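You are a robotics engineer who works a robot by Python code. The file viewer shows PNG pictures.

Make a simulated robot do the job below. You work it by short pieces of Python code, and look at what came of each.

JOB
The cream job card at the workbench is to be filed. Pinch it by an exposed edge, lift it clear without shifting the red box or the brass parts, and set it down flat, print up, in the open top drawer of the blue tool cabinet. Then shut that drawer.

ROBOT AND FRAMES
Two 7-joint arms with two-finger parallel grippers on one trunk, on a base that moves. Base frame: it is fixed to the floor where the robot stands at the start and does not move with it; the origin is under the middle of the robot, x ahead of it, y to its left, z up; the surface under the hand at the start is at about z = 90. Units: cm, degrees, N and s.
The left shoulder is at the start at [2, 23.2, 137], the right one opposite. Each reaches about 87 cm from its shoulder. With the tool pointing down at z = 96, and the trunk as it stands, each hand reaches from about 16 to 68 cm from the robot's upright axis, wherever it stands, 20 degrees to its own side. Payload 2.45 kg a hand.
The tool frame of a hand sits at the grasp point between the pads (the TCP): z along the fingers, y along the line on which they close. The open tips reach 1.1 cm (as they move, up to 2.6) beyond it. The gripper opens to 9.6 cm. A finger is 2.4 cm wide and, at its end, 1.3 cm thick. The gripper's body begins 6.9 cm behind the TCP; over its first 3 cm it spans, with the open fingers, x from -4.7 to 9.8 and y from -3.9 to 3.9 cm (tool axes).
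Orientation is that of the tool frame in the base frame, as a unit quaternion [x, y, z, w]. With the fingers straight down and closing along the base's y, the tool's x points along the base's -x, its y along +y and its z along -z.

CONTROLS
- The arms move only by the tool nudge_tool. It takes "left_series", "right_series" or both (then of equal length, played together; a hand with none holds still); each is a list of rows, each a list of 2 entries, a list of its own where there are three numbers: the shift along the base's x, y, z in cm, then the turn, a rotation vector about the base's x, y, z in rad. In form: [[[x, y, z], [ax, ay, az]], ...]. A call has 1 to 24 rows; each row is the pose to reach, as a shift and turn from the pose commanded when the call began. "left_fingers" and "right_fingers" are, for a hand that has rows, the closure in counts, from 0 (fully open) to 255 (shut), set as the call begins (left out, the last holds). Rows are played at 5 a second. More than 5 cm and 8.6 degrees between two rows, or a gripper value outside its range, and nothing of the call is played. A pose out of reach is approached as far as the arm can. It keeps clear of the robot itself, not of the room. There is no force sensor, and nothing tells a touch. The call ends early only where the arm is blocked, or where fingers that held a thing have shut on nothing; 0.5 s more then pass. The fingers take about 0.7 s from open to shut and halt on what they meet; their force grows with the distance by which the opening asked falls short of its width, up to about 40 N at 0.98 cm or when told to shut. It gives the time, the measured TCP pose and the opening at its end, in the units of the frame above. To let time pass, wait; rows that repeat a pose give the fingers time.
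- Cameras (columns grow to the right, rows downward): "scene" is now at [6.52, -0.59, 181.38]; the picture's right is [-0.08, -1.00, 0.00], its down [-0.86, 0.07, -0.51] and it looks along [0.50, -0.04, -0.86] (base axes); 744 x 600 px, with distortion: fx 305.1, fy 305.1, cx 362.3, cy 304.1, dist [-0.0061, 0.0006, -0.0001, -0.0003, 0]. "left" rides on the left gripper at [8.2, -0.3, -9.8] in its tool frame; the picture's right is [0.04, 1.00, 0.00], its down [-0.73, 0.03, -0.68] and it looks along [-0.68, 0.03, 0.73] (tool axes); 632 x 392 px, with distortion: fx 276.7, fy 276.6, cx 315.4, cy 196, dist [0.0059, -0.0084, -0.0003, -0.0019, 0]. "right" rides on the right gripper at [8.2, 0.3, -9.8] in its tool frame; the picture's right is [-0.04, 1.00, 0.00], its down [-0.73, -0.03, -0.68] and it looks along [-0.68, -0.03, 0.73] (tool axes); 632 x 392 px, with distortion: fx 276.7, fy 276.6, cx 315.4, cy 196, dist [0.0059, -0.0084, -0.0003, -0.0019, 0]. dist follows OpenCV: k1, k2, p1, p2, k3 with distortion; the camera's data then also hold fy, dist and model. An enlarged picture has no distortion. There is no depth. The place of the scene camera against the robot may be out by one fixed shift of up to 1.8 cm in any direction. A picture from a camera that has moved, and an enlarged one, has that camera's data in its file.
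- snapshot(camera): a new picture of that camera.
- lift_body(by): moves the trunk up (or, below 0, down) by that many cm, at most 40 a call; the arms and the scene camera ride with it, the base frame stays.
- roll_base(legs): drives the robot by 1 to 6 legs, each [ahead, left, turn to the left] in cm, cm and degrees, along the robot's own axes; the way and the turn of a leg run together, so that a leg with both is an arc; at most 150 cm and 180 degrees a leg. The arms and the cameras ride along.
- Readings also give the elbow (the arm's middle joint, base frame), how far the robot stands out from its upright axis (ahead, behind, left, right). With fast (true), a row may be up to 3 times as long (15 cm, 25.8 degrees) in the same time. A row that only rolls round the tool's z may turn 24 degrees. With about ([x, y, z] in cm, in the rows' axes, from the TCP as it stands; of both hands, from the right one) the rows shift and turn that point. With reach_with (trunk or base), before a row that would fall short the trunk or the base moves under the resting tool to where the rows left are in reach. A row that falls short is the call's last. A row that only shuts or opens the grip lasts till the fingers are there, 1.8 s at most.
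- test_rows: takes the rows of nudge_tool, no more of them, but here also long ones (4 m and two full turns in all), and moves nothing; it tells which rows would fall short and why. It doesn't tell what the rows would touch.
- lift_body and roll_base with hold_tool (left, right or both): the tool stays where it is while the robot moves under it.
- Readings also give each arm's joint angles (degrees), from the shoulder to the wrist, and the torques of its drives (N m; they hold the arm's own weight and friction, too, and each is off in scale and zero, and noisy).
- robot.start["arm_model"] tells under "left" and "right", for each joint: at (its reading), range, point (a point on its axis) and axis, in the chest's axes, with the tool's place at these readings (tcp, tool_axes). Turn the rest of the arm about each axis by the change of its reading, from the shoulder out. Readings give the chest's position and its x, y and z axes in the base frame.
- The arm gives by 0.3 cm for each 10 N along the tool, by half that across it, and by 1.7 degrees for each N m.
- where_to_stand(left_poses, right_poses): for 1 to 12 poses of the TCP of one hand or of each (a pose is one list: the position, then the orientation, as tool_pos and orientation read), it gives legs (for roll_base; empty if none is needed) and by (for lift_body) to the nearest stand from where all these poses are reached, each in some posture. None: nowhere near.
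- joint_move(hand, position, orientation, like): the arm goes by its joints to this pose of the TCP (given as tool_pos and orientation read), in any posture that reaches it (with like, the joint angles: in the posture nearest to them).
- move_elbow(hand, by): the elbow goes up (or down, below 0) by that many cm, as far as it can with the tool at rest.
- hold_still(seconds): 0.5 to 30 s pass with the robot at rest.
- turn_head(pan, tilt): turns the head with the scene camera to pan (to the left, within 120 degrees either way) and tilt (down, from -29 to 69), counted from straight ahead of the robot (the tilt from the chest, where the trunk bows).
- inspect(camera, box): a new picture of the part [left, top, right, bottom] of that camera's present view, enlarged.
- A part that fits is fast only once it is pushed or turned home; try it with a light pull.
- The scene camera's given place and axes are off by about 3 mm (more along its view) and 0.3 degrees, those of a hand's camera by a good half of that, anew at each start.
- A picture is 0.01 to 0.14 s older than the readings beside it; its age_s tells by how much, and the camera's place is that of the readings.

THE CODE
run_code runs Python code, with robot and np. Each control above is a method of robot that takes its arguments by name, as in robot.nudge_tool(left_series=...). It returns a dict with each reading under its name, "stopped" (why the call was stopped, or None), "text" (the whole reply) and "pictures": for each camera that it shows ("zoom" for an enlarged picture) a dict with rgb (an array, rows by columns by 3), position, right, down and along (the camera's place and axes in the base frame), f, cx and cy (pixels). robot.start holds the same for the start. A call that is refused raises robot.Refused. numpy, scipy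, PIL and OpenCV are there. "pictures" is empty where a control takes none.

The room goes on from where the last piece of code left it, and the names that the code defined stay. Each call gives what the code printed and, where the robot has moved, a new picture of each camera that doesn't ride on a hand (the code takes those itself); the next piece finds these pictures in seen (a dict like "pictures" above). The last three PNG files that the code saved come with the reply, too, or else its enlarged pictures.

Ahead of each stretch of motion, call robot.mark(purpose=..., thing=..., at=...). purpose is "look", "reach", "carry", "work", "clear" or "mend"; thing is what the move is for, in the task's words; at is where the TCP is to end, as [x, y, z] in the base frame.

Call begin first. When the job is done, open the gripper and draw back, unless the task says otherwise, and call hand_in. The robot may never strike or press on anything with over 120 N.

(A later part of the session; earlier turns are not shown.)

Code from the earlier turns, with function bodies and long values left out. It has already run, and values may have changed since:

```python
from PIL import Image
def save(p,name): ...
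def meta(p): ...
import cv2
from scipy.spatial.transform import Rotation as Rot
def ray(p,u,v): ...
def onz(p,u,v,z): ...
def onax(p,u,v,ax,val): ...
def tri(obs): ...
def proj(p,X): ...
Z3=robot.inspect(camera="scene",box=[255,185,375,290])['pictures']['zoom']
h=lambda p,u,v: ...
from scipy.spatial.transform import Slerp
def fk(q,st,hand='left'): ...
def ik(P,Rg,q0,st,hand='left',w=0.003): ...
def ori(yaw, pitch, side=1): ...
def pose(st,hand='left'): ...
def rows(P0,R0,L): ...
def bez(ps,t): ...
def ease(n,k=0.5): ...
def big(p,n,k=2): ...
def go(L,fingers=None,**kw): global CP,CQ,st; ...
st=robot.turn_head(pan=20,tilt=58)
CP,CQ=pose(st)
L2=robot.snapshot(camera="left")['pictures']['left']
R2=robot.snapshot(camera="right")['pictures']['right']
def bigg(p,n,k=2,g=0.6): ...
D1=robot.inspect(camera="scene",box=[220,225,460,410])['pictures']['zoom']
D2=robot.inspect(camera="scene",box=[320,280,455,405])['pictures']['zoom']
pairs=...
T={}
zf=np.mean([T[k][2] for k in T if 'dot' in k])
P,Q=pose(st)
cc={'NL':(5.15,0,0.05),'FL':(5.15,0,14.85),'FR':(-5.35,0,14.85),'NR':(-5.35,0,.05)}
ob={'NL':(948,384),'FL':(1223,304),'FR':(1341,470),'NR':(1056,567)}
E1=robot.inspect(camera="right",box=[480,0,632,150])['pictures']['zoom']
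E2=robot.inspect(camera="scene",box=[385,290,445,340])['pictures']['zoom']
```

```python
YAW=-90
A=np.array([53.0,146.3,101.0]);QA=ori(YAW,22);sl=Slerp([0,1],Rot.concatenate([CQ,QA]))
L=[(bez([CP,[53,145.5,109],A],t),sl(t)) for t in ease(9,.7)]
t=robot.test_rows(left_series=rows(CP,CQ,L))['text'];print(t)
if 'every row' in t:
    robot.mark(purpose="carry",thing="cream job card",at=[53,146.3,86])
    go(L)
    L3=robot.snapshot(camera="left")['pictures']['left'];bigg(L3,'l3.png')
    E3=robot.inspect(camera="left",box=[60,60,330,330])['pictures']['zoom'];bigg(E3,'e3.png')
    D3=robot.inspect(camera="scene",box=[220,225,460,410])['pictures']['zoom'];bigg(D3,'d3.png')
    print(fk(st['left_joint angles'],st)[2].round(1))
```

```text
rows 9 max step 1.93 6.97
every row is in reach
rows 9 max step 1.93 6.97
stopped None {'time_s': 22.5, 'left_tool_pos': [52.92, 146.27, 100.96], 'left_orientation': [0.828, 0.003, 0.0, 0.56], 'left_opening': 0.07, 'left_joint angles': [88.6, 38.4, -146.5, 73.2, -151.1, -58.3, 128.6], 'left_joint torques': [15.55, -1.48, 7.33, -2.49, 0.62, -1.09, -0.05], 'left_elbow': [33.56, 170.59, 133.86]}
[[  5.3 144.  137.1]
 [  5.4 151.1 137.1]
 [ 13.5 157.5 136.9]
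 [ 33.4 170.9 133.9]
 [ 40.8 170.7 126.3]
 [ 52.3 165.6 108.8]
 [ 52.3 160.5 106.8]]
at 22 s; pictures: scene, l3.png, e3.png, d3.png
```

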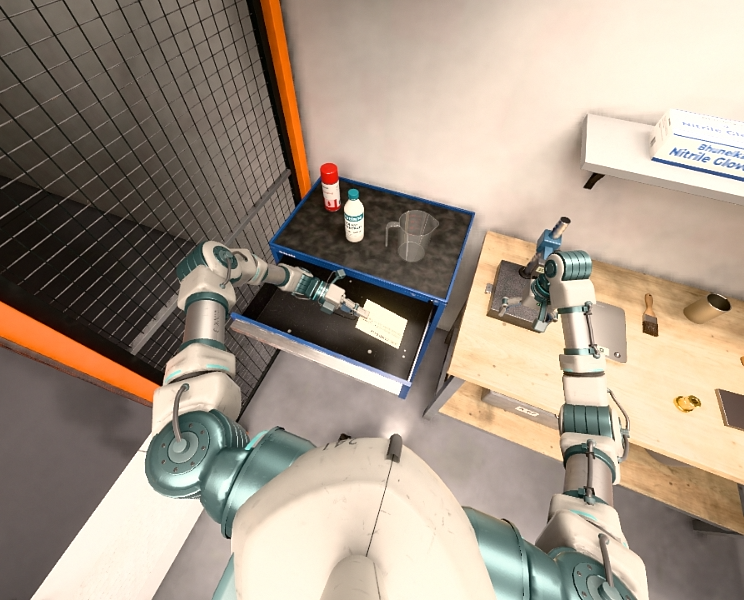

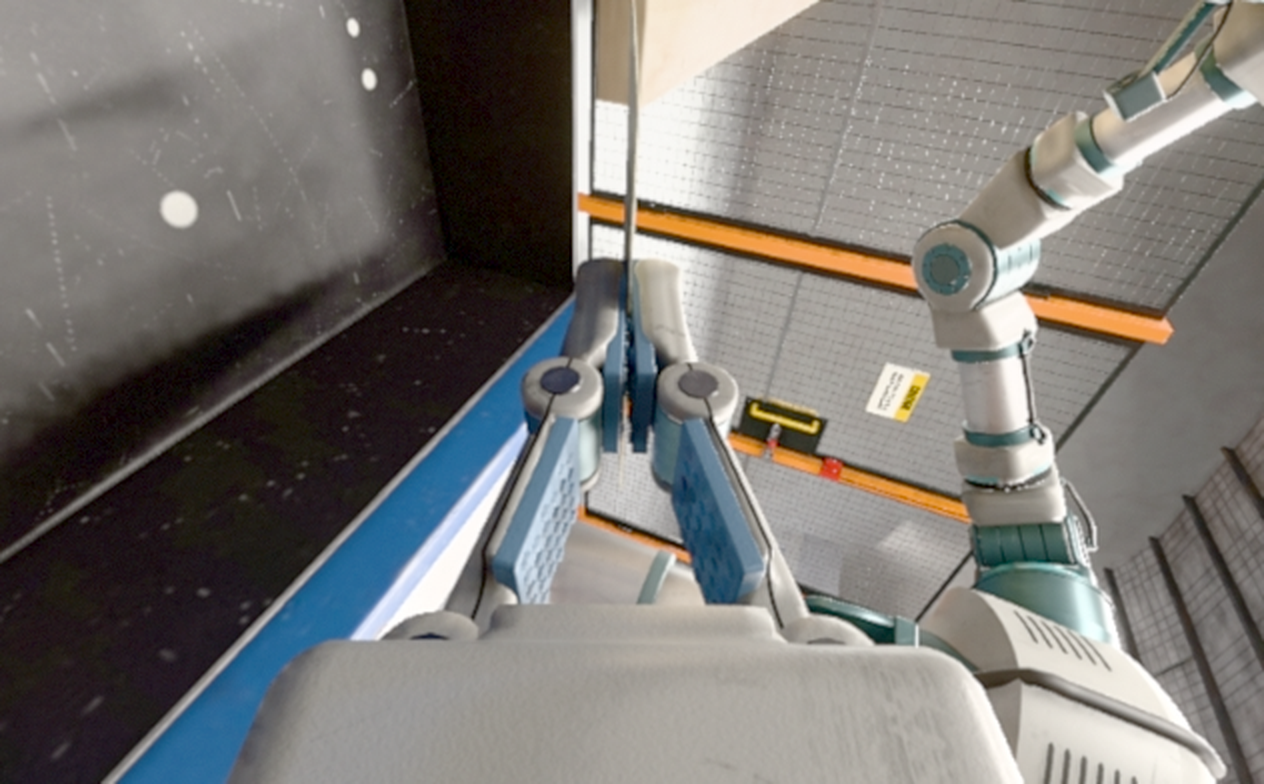

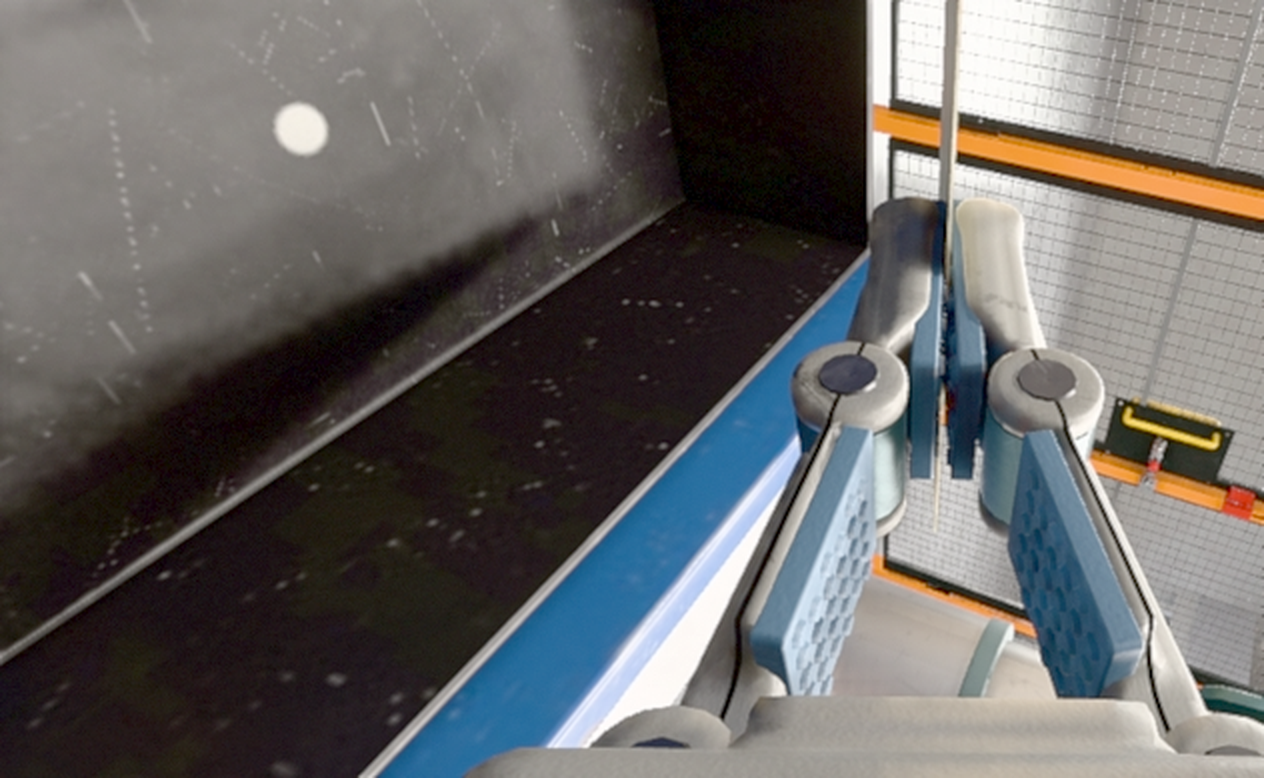

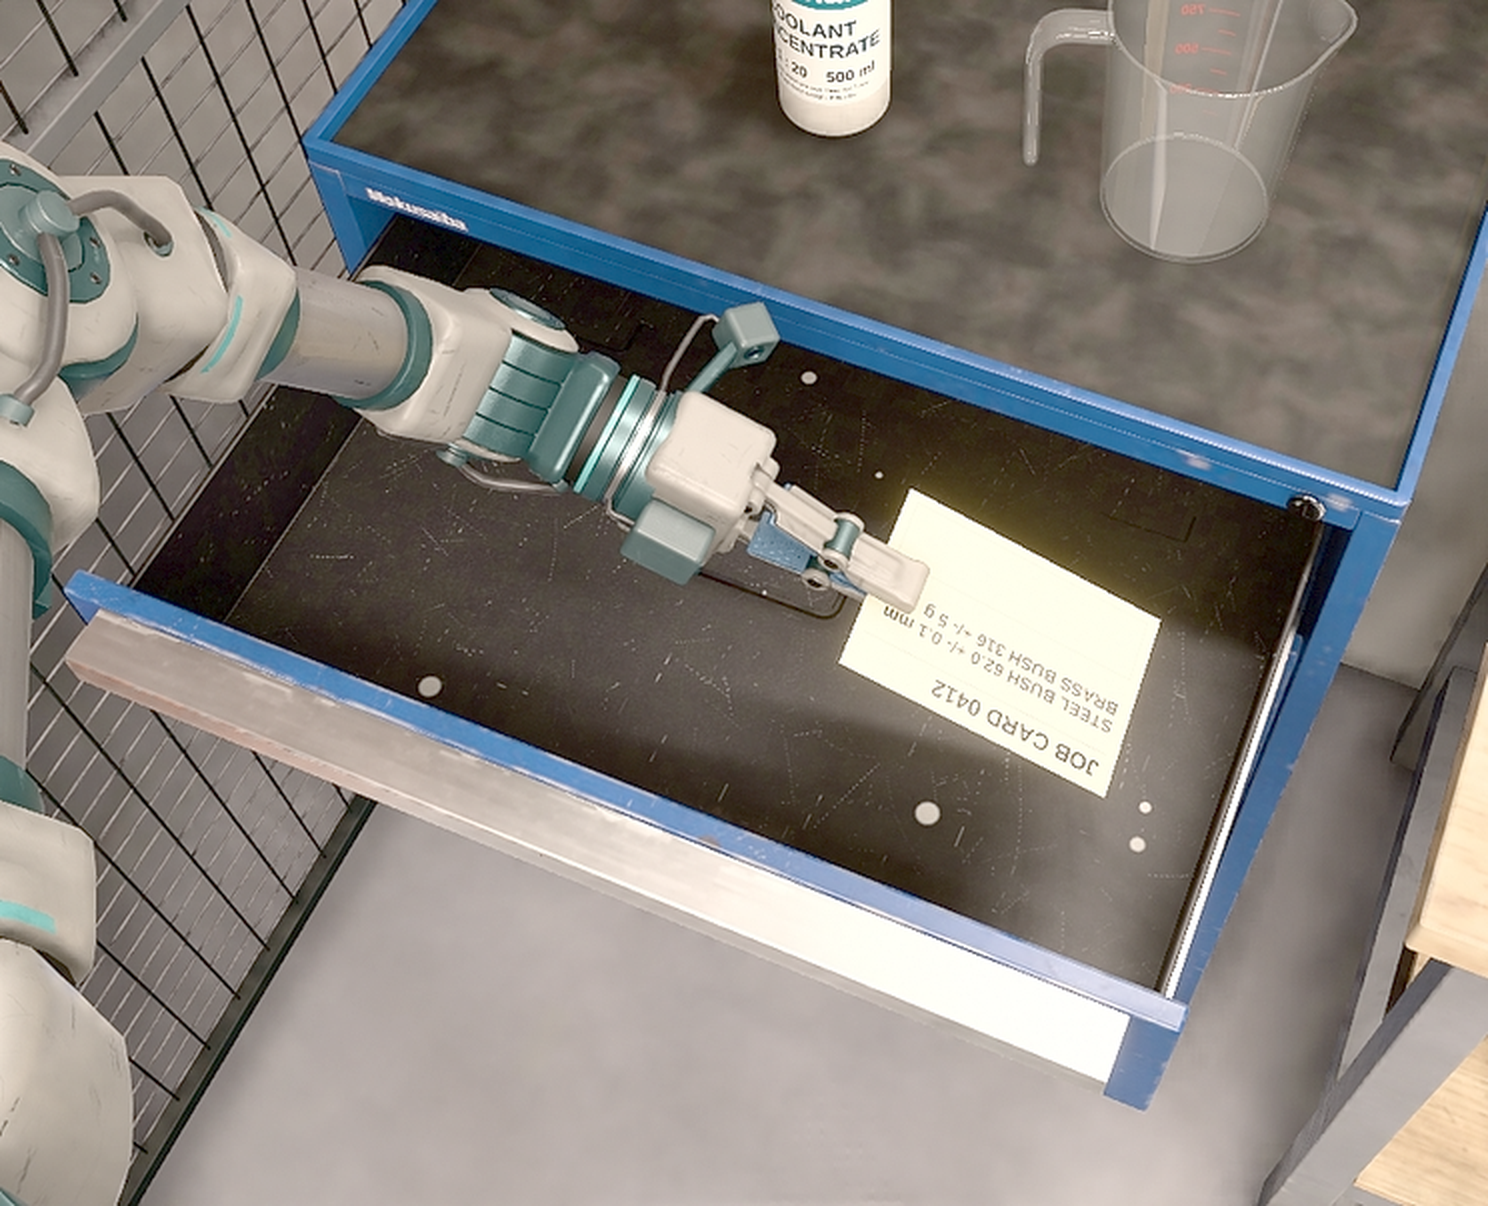

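```python
def blob(p,u,v,r=14):
    g=p['rgb'].astype(float).mean(2);u0,v0=int(round(u)),int(round(v))
    a,b=max(u0-r,0),max(v0-r,0);w=g[b:v0+r+1,a:u0+r+1];th=(w.max()+np.median(w))/2
    n,lab,stt,cen=cv2.connectedComponentsWithStats((w>th).astype(np.uint8));i=1+np.argmax(stt[1:,4])
    return (p,cen[i][0]+a,cen[i][1]+b)
def shifted(p,d=(-.7,-.6,-.4)):
    q=dict(p);q['position']=np.array(p['position'])+d;return q
o3=[blob(L3,89,104),blob(L3,176,13,8),blob(L3,184,39,8)]
od=[blob(shifted(D3),463,406),blob(shifted(D3),572.5,403,6),blob(shifted(D3),568.5,422,6)]
dots=[]
for a,b in zip(o3,od): X,e=tri([a,b]);dots.append(X);print(X,e)
if max(d[2] for d in dots)<82:
    st=robot.lift_body(by=-11);print(st['text']);CP,CQ=pose(st)
    L4=robot.snapshot(camera="left")['pictures']['left'];bigg(L4,'l4.png')
    print([proj(L4,d) for d in dots])
    D4=robot.inspect(camera="scene",box=[200,205,460,410])['pictures']['zoom'];bigg(D4,'d4.png')
    R4=robot.snapshot(camera="right")['pictures']['right'];bigg(R4,'r4.png')
```

```text
[ 50.4  142.11  79.7 ] [0.04, 0.04]
[ 55.03 130.38  79.62] [0.03, 0.03]
[ 52.68 130.19  79.61] [0.05, 0.05]
time_s: 24.4
left_tool_pos: [52.94, 146.41, 89.93]
left_orientation: [0.828, 0.003, 0.0, 0.561]
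left_opening: 0.07
left_joint angles: [89.7, 38.6, -146.8, 74.1, -150.9, -58.0, 128.4]
left_joint torques: [15.58, -1.55, 7.44, -2.63, 0.65, -1.02, -0.04]
left_elbow: [33.53, 170.63, 122.76]
right_tool_pos: [60.83, 103.29, 99.99]
right_orientation: [0.004, 1.0, -0.001, 0.0]
right_opening: 9.62
right_joint angles: [54.6, 23.1, -32.1, 77.9, 43.9, -115.7, 26.0]
right_joint torques: [19.58, 0.67, 5.03, 4.41, 0.01, 0.24, -0.1]
right_elbow: [32.91, 92.28, 109.13]
trunk travel left (down, up): [-42.6, 14.0]
robot x, y, heading: [3.45, 127.61, -0.4]
stands out: [62.9, 27.8, 51.3, 43.0]
chest position: [4.11, 127.84, 125.9]
chest axes: [[0.9999, -0.0064, -0.0156], [0.0064, 1.0, -0.0007], [0.0156, 0.0006, 0.9999]]
head pan, tilt: [20.0, 57.9]
[array([200.68168739, 135.68416166]), array([273.82629107,  29.0578878 ]), array([276.12948247,  56.73347478])]
at 24 s; pictures: scene, l4.png, d4.png, r4.png
```

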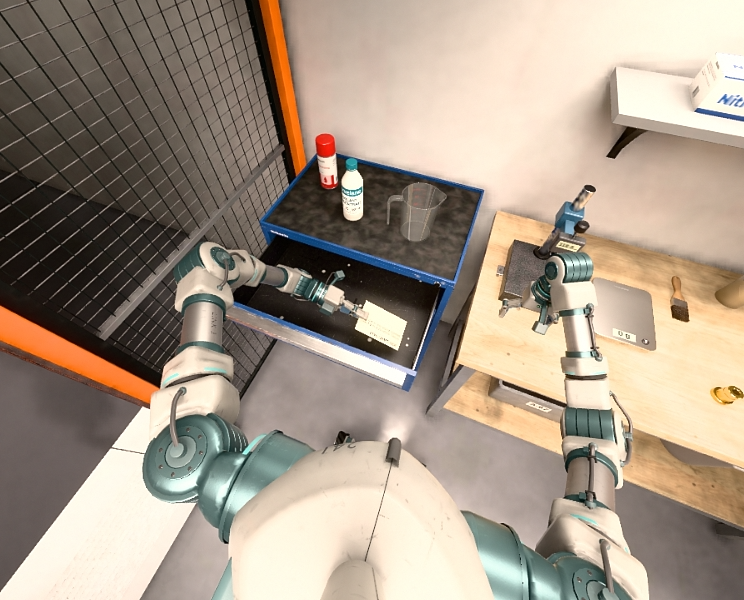

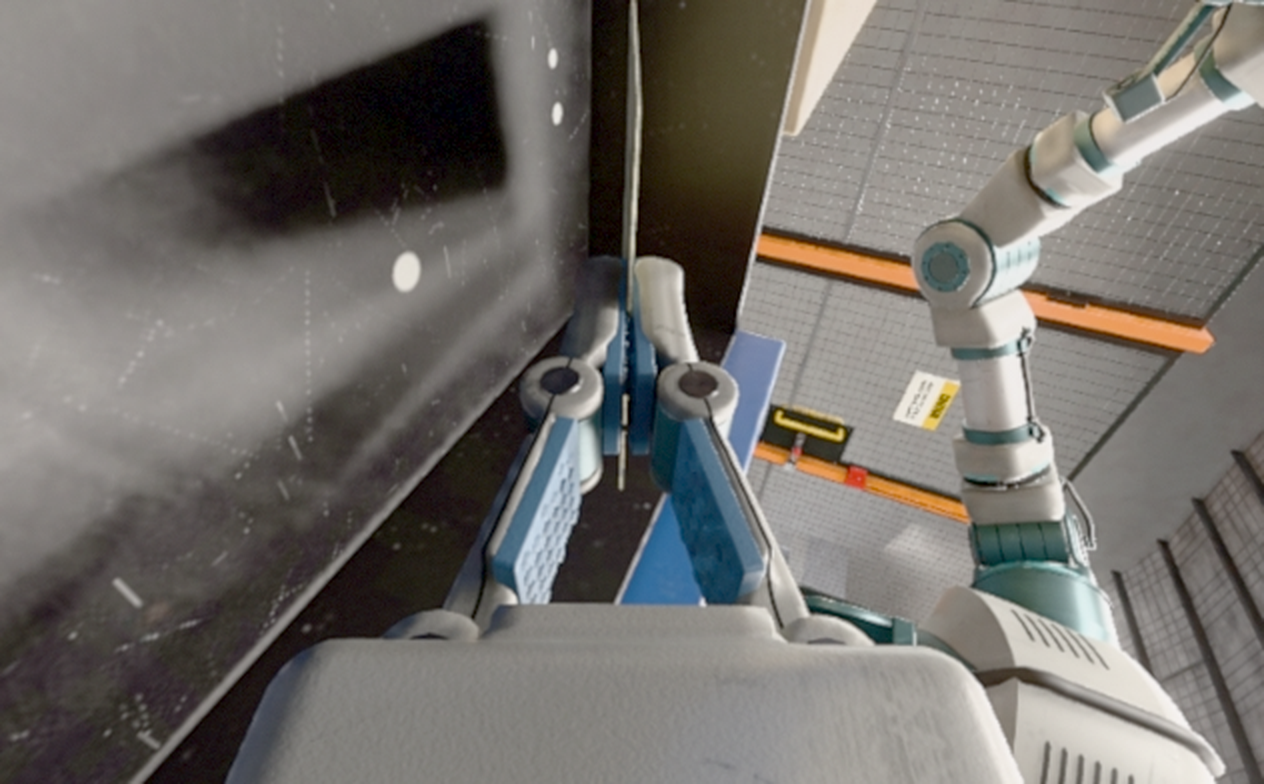

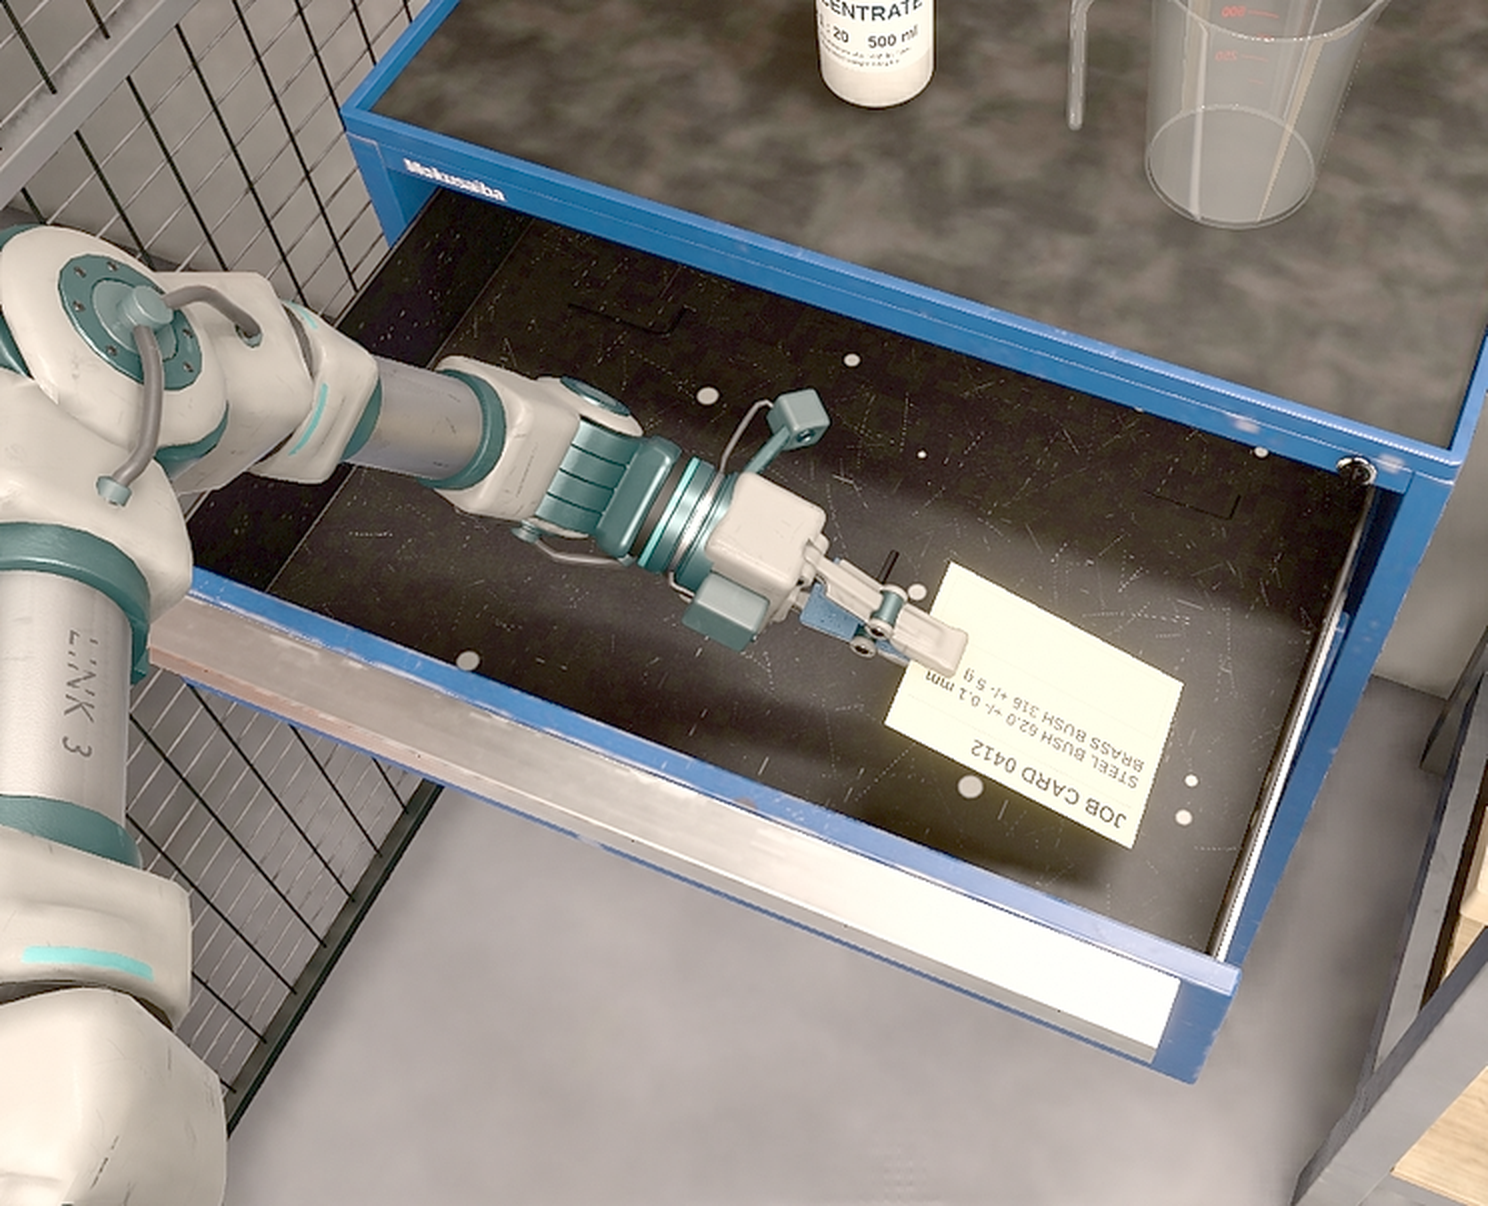

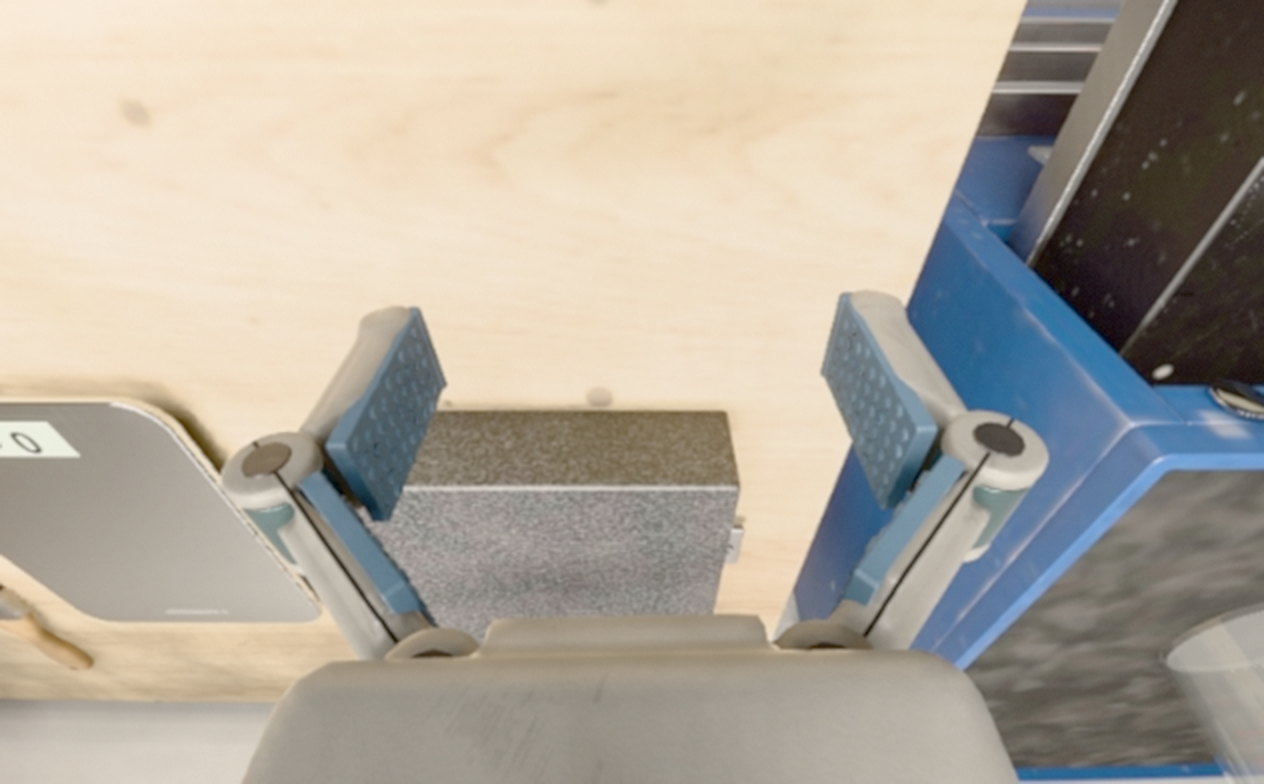

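```python
o4=[blob(L4,203,135),blob(L4,276,29,8),blob(L4,278,56,8)]
for a,b,c in zip(o3,o4,od): print(tri([a,b]),tri([b,c]))
print('right cam',tri([blob(R4,581,186,8),blob(shifted(D4),630.5,226,5)]))
print('front top inner',tri([h(L2,247,598),h(L4,785,341)]))
print('front wall foot',[onz(*h(L4,u,v),79.9).round(1) for u,v in[(140,778),(520,365)]],[onz(*h(L3,u,v),79.9).round(1) for u,v in[(2,555),(446,260)]])
print('card plane in tool', [ (pose(st)[1].inv().apply(ray(*h(L4,u,v))[1])).round(3) for u,v in[(633,2),(640,108),(622,488)]])
ZF=79.9
def tcp_for(pitch,op,hedge,yfar,s=0.0):
    # TCP such that the card's near edge (height hedge over floor) lies on the lower pad at tool z=s
    p=np.radians(pitch);zt=np.array([0,-np.cos(p),-np.sin(p)]);up=np.array([0,-np.sin(p),np.cos(p)])
    E=np.array([53.0,yfar+np.sqrt(14.8**2-hedge**2),ZF+hedge])
    Tt=E+up*op/2-zt*s
    tip=Tt+zt*2.55-up*(op/2+1.3)
    return Tt,tip[2]-ZF
yfar=146.4-14.85*np.cos(np.radians(22))
for p_,h_ in[(22,4.4),(26,3.9),(31,3.4),(36,3.1),(40,3.05)]: print(p_,tcp_for(p_,2.2,h_,yfar))
LT=[(np.array([53,146.4,85.6]),ori(YAW,22)),(tcp_for(40,2.2,3.05,yfar)[0],ori(YAW,40)),(tcp_for(40,2.2,3.05,yfar)[0]+[0,4,0],ori(YAW,40)),(np.array([52,153,103]),ori(-70,55))]
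print(robot.test_rows(left_series=rows(CP,CQ,LT))['text'])
q=np.array(st['left_joint angles'])
for p,R in LT:
    q,e=ik(p,R,q,st);print(q.round(0),round(e,2),fk(q,st)[2][[3,5]].round(1).tolist())
```

```text
(array([ 50.57, 142.26,  80.05]), [0.0, 0.0]) (array([ 50.37, 142.08,  79.82]), [0.06, 0.06])
(array([ 55.16, 130.76,  80.02]), [0.01, 0.01]) (array([ 55.01, 130.37,  79.77]), [0.08, 0.08])
(array([ 52.86, 130.57,  80.02]), [0.0, 0.0]) (array([ 52.65, 130.18,  79.76]), [0.09, 0.09])
right cam (array([ 73.77, 132.09,  86.59]), [0.13, 0.13])
front top inner (array([ 40.09, 125.55,  92.85]), [0.06, 0.06])
front wall foot [array([ 42. , 156.5,  79.9]), array([ 41.4, 135.8,  79.9])] [array([ 42.1, 153.6,  79.9]), array([ 40.8, 127.4,  79.9])]
card plane in tool [array([-0.13 ,  0.009,  0.991]), array([-0.266,  0.026,  0.964]), array([-0.793,  0.015,  0.609])]
22 (array([ 53.        , 146.35006989,  85.31990224]), np.float64(2.239414175852602))
26 (array([ 53.        , 146.42601592,  84.78867345]), np.float64(1.6137213154989354))
31 (array([ 53.        , 146.46894394,  84.24288403]), np.float64(0.9723354180666206))
36 (array([ 53.        , 146.4564525 ,  83.88991869]), np.float64(0.5494255139667672))
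40 (array([ 53.        , 146.40657019,  83.79264889]), np.float64(0.4150338192446412))
rows 4 max step 19.41 24.95
left hand would fall short: row 3, 4 (row 3: joint 3, 5 at its end (1 is at the shoulder); short by 2.1 cm and 1.0 degrees; another posture of the arm reaches the last pose; with reach_with the robot looks for a place from which the rows are in reach)
[  81.   35. -145.   64. -150.  -62.  127.] 0.0 [[34.2, 168.9, 118.8], [53.0, 165.6, 93.3]]
[  89.   34. -147.   73. -163.  -43.  138.] 0.0 [[34.9, 168.8, 122.4], [53.0, 162.2, 97.1]]
[  87.   37. -147.   69. -164.  -48.  136.] 0.69 [[33.8, 170.4, 121.7], [52.9, 166.3, 96.5]]
[ 112.   54. -147.  107. -164.   -9.  149.] 12.04 [[26.7, 177.8, 131.3], [45.2, 162.4, 110.5]]
at 24 s; pictures: scene
```

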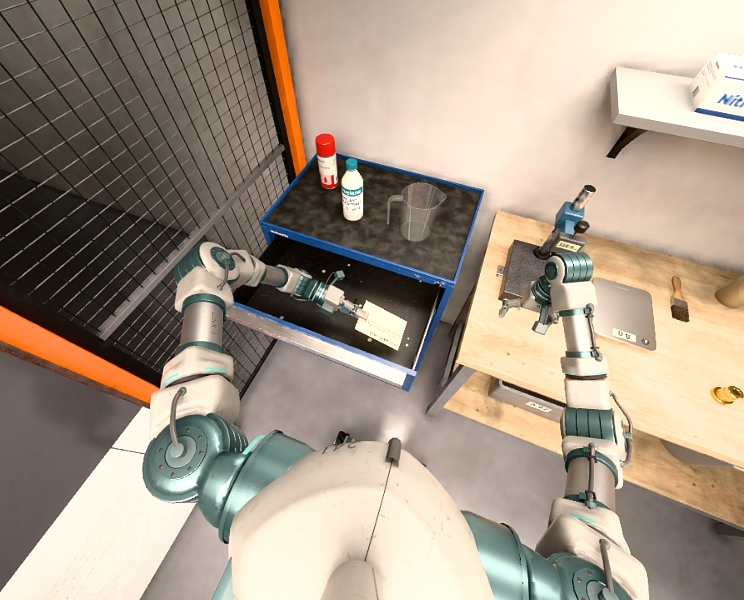

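```python
ZF=79.95
def lay(yaw,pitch,op,hedge,Far,s=0.0):
    p=np.radians(pitch);d=np.array([np.cos(np.radians(yaw)),np.sin(np.radians(yaw)),0]);k=np.array([0,0,1.])
    zt=d*np.cos(p)-k*np.sin(p);up=d*np.sin(p)+k*np.cos(p)
    E=Far-d*np.sqrt(14.8**2-hedge**2)+k*hedge
    Tt=E+up*op/2-zt*s
    return Tt,(Tt+zt*2.55-up*(op/2+1.3))[2]-ZF
u=np.array([np.cos(np.radians(-2.9)),np.sin(np.radians(-2.9)),0])
for yaw in(-80,-75):
  d=np.array([np.cos(np.radians(yaw)),np.sin(np.radians(yaw)),0])
  T0=np.array([55,144.8,ZF+14.85*np.sin(np.radians(22))]);Far=T0+ori(yaw,22).apply([0,0,14.85])
  T1=lay(yaw,38,2.2,3.05,Far)[0]
  for (py,pp,yy) in[(-20,45,150),(-30,40,148),(-10,55,152)]:
    S_=np.array([31.0,yy,92.5])
    LT=[(T0,ori(yaw,22)),(T1,ori(yaw,38)),(T1-4*d,ori(yaw,38)),(np.array([53,149,98]),ori(-65,35)),(np.array([42,149,102]),ori((-65+py)/2,38)),(S_+[0,0,6],ori(py,pp)),(S_,ori(py,pp)),(S_+u*16,ori(py,pp)),(S_+u*33,ori(py,pp))]
    print(yaw,py,pp,robot.test_rows(left_series=rows(CP,CQ,LT))['text'])
    q=np.array(st['left_joint angles']);prev=(CP,CQ)
    for p,R in LT:
        sl=Slerp([0,1],Rot.concatenate([prev[1],R]))
        for t in(.25,.5,.75,1): q,e=ik(prev[0]*(1-t)+p*t,sl(t),q,st)
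        prev=(p,R)
        if yaw==-80:print('   ',q.round(0),round(e,2),fk(q,st)[2][[3,5]].round(0).tolist())
```

```text
rows 9 max step 17.0 23.55
-80 -20 45 left hand would fall short: row 5, 6, 7, 8 (row 5: joint 3, 5 at its end (1 is at the shoulder); short by 11.8 cm and 22.0 degrees; another posture of the arm reaches the last pose; with reach_with the robot looks for a place from which the rows are in reach)
    [  81.   36. -141.   69. -143.  -51.  125.] 0.0 [[34.0, 170.0, 119.0], [52.0, 164.0, 93.0]]
    [  88.   34. -147.   76. -151.  -36.  134.] 0.0 [[35.0, 169.0, 122.0], [52.0, 161.0, 97.0]]
    [  88.   38. -147.   75. -155.  -39.  135.] 0.0 [[34.0, 171.0, 122.0], [51.0, 165.0, 97.0]]
    [ 111.   55. -147.  104. -164.  -19.  152.] 0.08 [[26.0, 178.0, 131.0], [46.0, 164.0, 110.0]]
    [ 104.   82. -130.  140. -146.   26.  135.] 0.0 [[13.0, 185.0, 126.0], [30.0, 160.0, 115.0]]
    [ -31.   68.   -8.  144. -161.   42.  132.] 7.97 [[1.0, 183.0, 113.0], [22.0, 159.0, 107.0]]
    [ -38.   25.    3.  144. -156.   56.   88.] 3.58 [[-11.0, 166.0, 100.0], [19.0, 156.0, 104.0]]
    [  -5.   21.   -6.  130. -157.   75.   91.] 0.0 [[6.0, 163.0, 94.0], [33.0, 154.0, 107.0]]
    [  23.   16.  -11.   97. -155.   70.   84.] 0.0 [[21.0, 160.0, 96.0], [50.0, 153.0, 107.0]]
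rows 9 max step 17.0 17.75
-80 -30 40 left hand would fall short: row 5, 6, 7, 8 (row 5: joint 3, 5 at its end (1 is at the shoulder); short by 11.8 cm and 18.0 degrees; another posture of the arm reaches the last pose; with reach_with the robot looks for a place from which the rows are in reach)
    [  81.   36. -141.   69. -143.  -51.  125.] 0.0 [[34.0, 170.0, 119.0], [52.0, 164.0, 93.0]]
    [  88.   34. -147.   76. -151.  -36.  134.] 0.0 [[35.0, 169.0, 122.0], [52.0, 161.0, 97.0]]
    [  88.   38. -147.   75. -155.  -39.  135.] 0.0 [[34.0, 171.0, 122.0], [51.0, 165.0, 97.0]]
    [ 111.   55. -147.  104. -164.  -19.  152.] 0.08 [[26.0, 178.0, 131.0], [46.0, 164.0, 110.0]]
    [  93.   84. -117.  138. -130.   23.  115.] 0.0 [[12.0, 185.0, 125.0], [31.0, 161.0, 115.0]]
    [ -37.   66.   -5.  144. -158.   32.  120.] 6.59 [[-0.0, 182.0, 113.0], [21.0, 160.0, 107.0]]
    [ -40.   33.    1.  144. -149.   46.   84.] 2.26 [[-11.0, 170.0, 102.0], [18.0, 157.0, 104.0]]
    [  -5.   29.   -9.  128. -147.   64.   87.] 0.0 [[6.0, 167.0, 96.0], [33.0, 155.0, 106.0]]
    [  23.   21.  -16.   95. -143.   61.   78.] 0.0 [[21.0, 163.0, 97.0], [50.0, 154.0, 106.0]]
rows 9 max step 17.0 32.24
-80 -10 55 left hand would fall short: row 5, 6, 7, 8 (row 5: joint 3, 5 at its end (1 is at the shoulder); short by 11.8 cm and 28.0 degrees; another posture of the arm reaches the last pose; with reach_with the robot looks for a place from which the rows are in reach)
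    [  81.   36. -141.   69. -143.  -51.  125.] 0.0 [[34.0, 170.0, 119.0], [52.0, 164.0, 93.0]]
    [  88.   34. -147.   76. -151.  -36.  134.] 0.0 [[35.0, 169.0, 122.0], [52.0, 161.0, 97.0]]
    [  88.   38. -147.   75. -155.  -39.  135.] 0.0 [[34.0, 171.0, 122.0], [51.0, 165.0, 97.0]]
    [ 111.   55. -147.  104. -164.  -19.  152.] 0.08 [[26.0, 178.0, 131.0], [46.0, 164.0, 110.0]]
    [ 110.   80. -138.  142. -158.   30.  151.] 0.0 [[14.0, 184.0, 127.0], [29.0, 159.0, 115.0]]
    [ 109.   74. -146.  144. -154.   51.  172.] 8.29 [[17.0, 184.0, 127.0], [27.0, 157.0, 112.0]]
    [ -23.   54.  -16.  144. -164.   68.  132.] 4.51 [[0.0, 178.0, 105.0], [22.0, 155.0, 106.0]]
    [   8.   40.  -22.  129. -155.   82.  121.] 0.0 [[12.0, 172.0, 100.0], [35.0, 153.0, 109.0]]
    [  33.   28.  -28.   94. -152.   76.  108.] 0.0 [[25.0, 166.0, 101.0], [52.0, 152.0, 109.0]]
rows 9 max step 17.0 23.55
-75 -20 45 left hand would fall short: row 5, 6, 7, 8 (row 5: joint 3, 5 at its end (1 is at the shoulder); short by 11.8 cm and 22.0 degrees; another posture of the arm reaches the last pose; with reach_with the robot looks for a place from which the rows are in reach)
rows 9 max step 17.0 17.75
-75 -30 40 left hand would fall short: row 5, 6, 7, 8 (row 5: joint 3, 5 at its end (1 is at the shoulder); short by 11.8 cm and 18.0 degrees; another posture of the arm reaches the last pose; with reach_with the robot looks for a place from which the rows are in reach)
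rows 9 max step 17.0 32.24
-75 -10 55 left hand would fall short: row 5, 6, 7, 8 (row 5: joint 3, 5 at its end (1 is at the shoulder); short by 11.8 cm and 28.0 degrees; another posture of the arm reaches the last pose; with reach_with the robot looks for a place from which the rows are in reach)
at 24 s; pictures: scene
```

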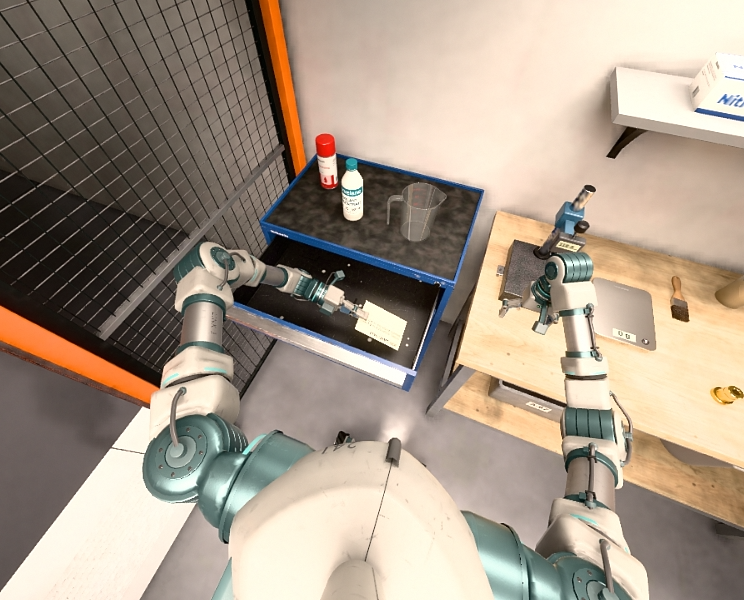

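```python
yaw=-80;d=np.array([np.cos(np.radians(yaw)),np.sin(np.radians(yaw)),0])
T0=np.array([54.6,144.8,ZF+0.08+14.85*np.sin(np.radians(21))]);Far=T0+ori(yaw,21).apply([0,0,14.85]);Far[2]=ZF
sl=Slerp([0,1],Rot.concatenate([CQ,ori(yaw,21)]))
L=[(bez([CP,T0+[0,0,2],T0],t),sl(s)) for t,s in zip((.18,.42,.66,.84,.95,1),(.25,.6,.88,1,1,1))]
robot.mark(purpose="carry",thing="cream job card",at=T0.round(1).tolist())
go(L)
P,Q=pose(st);print([ (P+Q.apply(cc[k])).round(2) for k in cc], fk(st['left_joint angles'],st)[2][[3,5]].round(1))
L5=robot.snapshot(camera="left")['pictures']['left'];bigg(L5,'l5.png')
E5=robot.inspect(camera="left",box=[230,0,420,180])['pictures']['zoom'];bigg(E5,'e5.png')
D5=robot.inspect(camera="scene",box=[200,205,460,410])['pictures']['zoom'];bigg(D5,'d5.png')
```

```text
rows 6 max step 1.39 3.41
stopped None {'time_s': 25.9, 'left_tool_pos': [54.49, 144.64, 85.28], 'left_orientation': [0.822, 0.072, 0.048, 0.564], 'left_opening': 0.07, 'left_joint angles': [81.0, 37.4, -141.1, 71.0, -142.9, -50.8, 123.5], 'left_joint torques': [15.25, -0.58, 7.36, -1.99, 0.46, -1.1, -0.04], 'left_elbow': [33.73, 170.14, 119.34]}
[array([ 59.57, 145.48,  85.25]), array([ 61.94, 131.88,  79.92]), array([ 51.59, 130.07,  79.95]), array([ 49.23, 143.67,  85.27])] [[ 33.4 170.2 118.9]
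 [ 50.8 163.6  93. ]]
at 26 s; pictures: scene, l5.png, e5.png, d5.png
```

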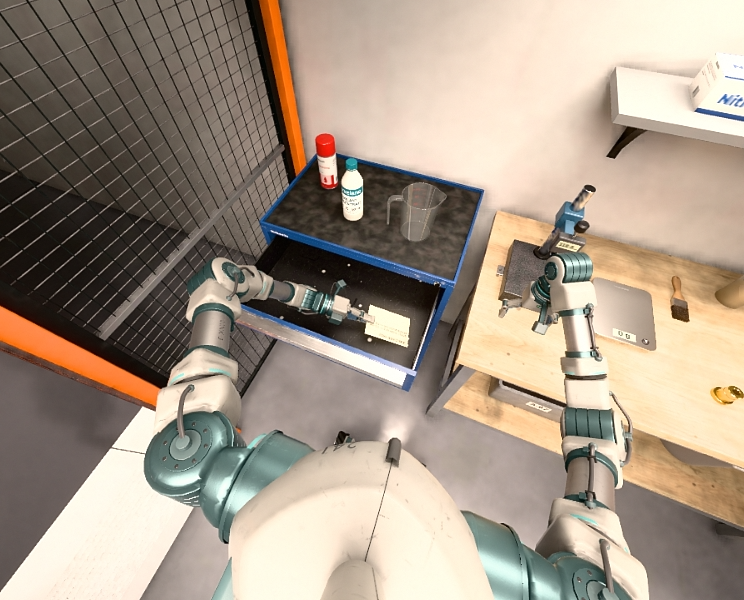

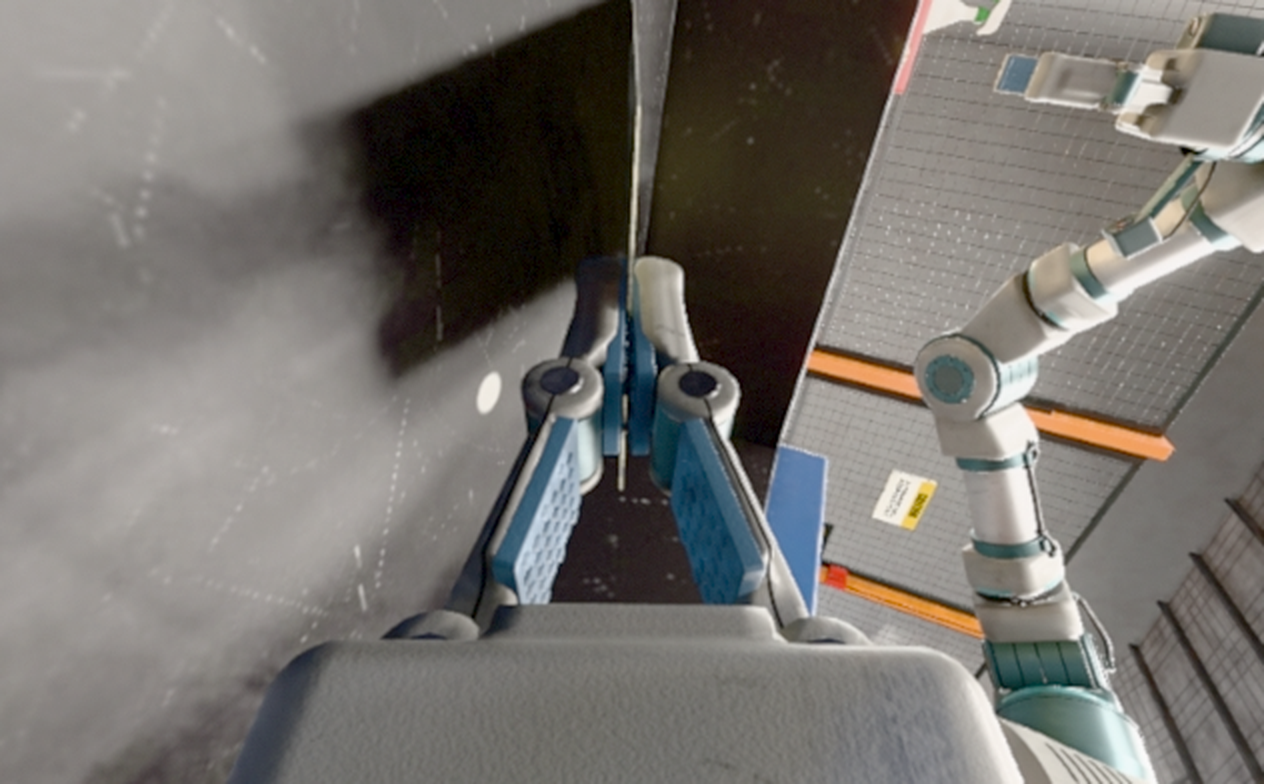

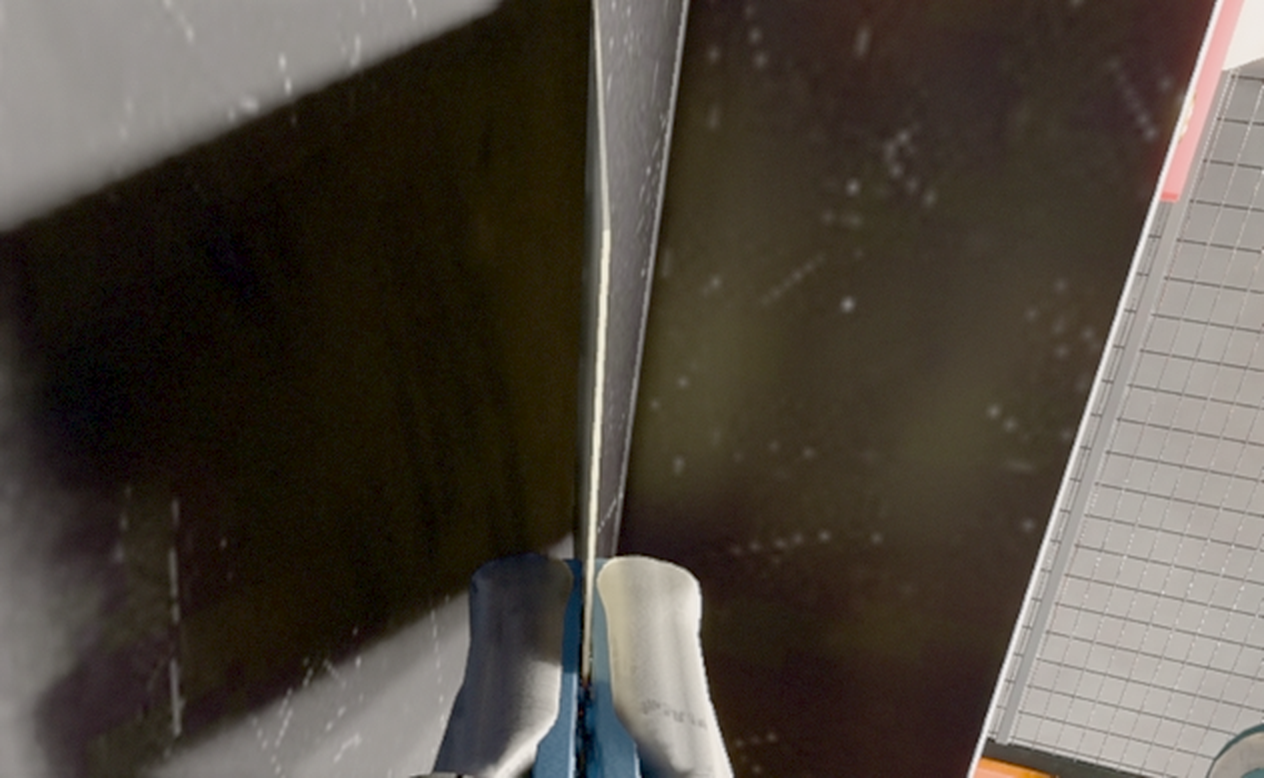

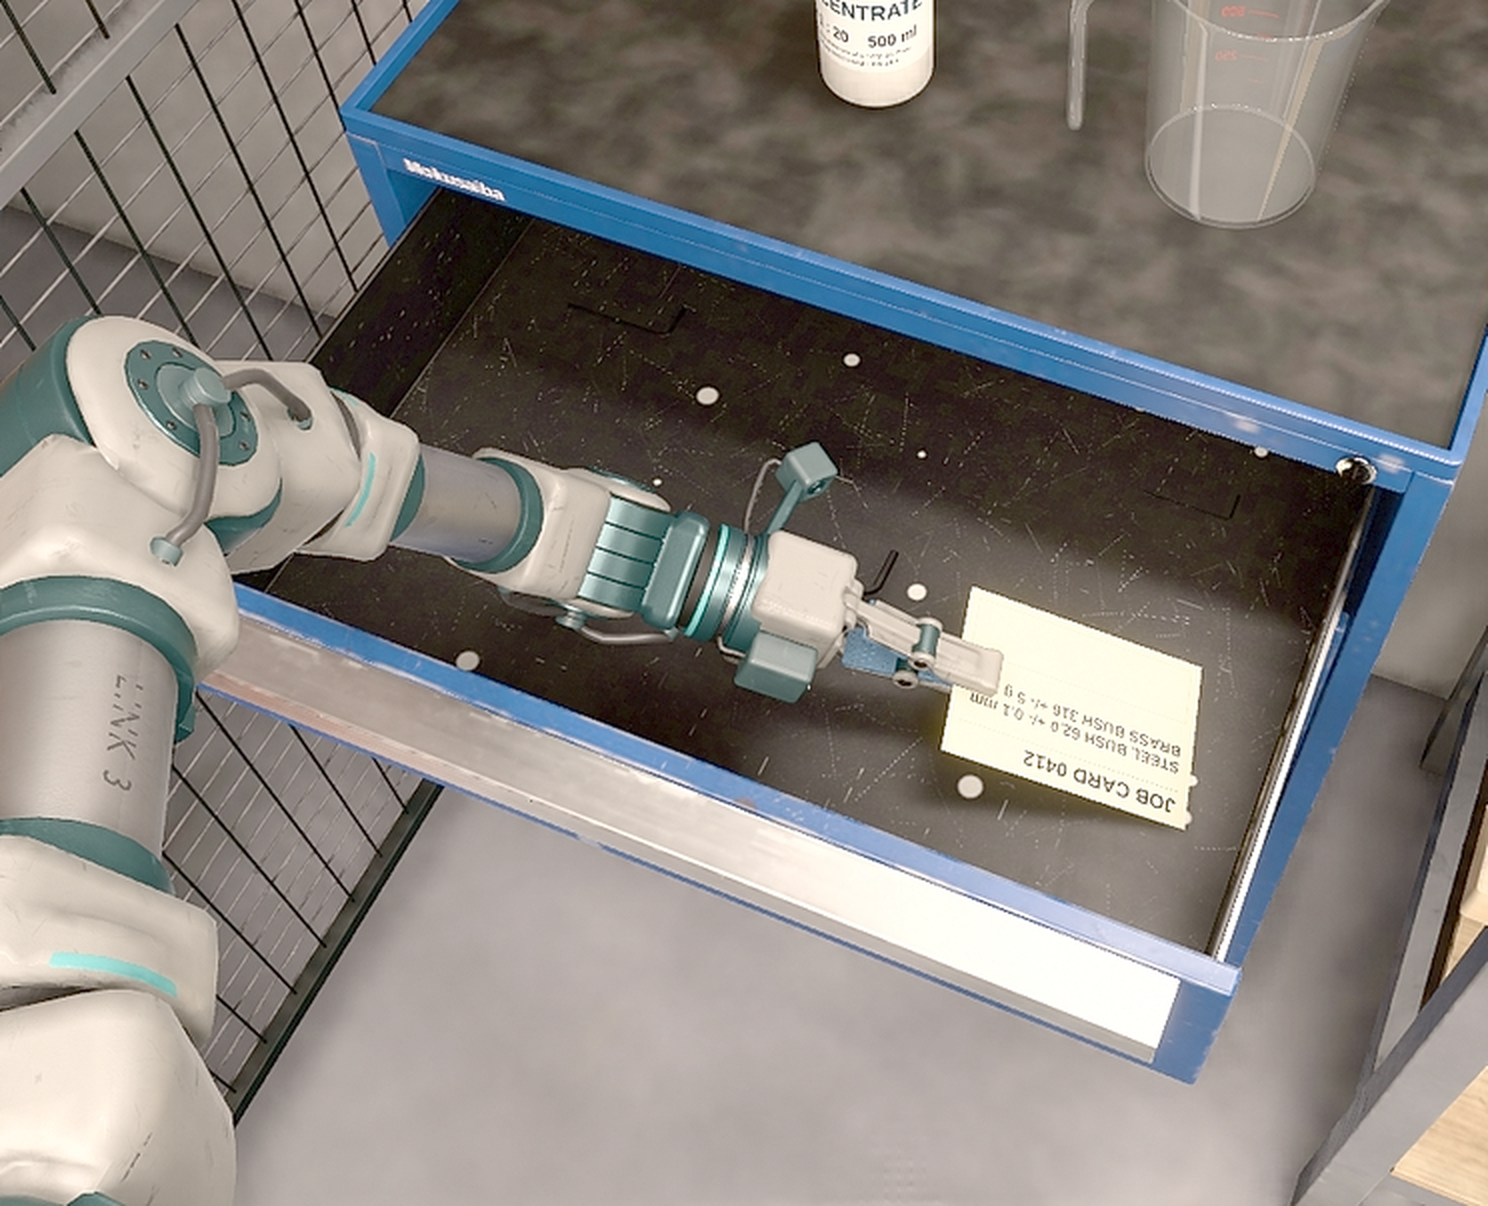

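```python
o5=blob(L5,244,196,13);print(tri([o3[0],o4[0],o5]),tri([o4[0],o5]))
Far2=Far+[-.05,-.1,0]
L=[(CP.copy(),CQ)]
for p_,h_ in[(24,4.0),(28,3.55),(32,3.2),(35.5,3.0),(38,2.95)]:
    X,c=lay(yaw,p_,2.2,h_,Far2);print(p_,X.round(2),round(c,2));L.append((X,ori(yaw,p_)))
T1=L[-1][0]
L+=[(T1-d*s,ori(yaw,38)) for s in(.5,1.3,2.2,3.1,3.9,4.4)]
t=robot.test_rows(left_series=rows(CP,CQ,L))['text'];print(t)
if 'every row' in t:
    robot.mark(purpose="carry",thing="cream job card",at=L[-1][0].round(1).tolist())
    go(L,fingers=195)
    L6=robot.snapshot(camera="left")['pictures']['left'];bigg(L6,'l6.png')
    D6=robot.inspect(camera="scene",box=[300,260,450,390])['pictures']['zoom'];bigg(D6,'d6.png')
```

```text
(array([ 50.39, 142.08,  79.74]), [0.04, 0.09, 0.08]) (array([ 50.  , 141.61,  79.36]), [0.05, 0.05])
24 [ 54.56 144.64  84.95] 1.78
28 [ 54.55 144.69  84.47] 1.21
32 [ 54.55 144.7   84.08] 0.75
35.5 [ 54.55 144.69  83.85] 0.46
38 [ 54.56 144.66  83.77] 0.36
rows 12 max step 0.9 4.0
every row is in reach
rows 12 max step 0.9 4.0
stopped None {'time_s': 28.8, 'left_tool_pos': [53.94, 148.83, 83.7], 'left_orientation': [0.896, 0.078, 0.037, 0.435], 'left_opening': 2.29, 'left_joint angles': [89.5, 39.2, -147.8, 77.8, -154.6, -37.3, 133.5], 'left_joint torques': [15.37, -1.57, 7.13, -1.92, 0.34, -0.84, -0.03], 'left_elbow': [33.6, 171.33, 122.79]}
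at 29 s; pictures: scene, l6.png, d6.png
```

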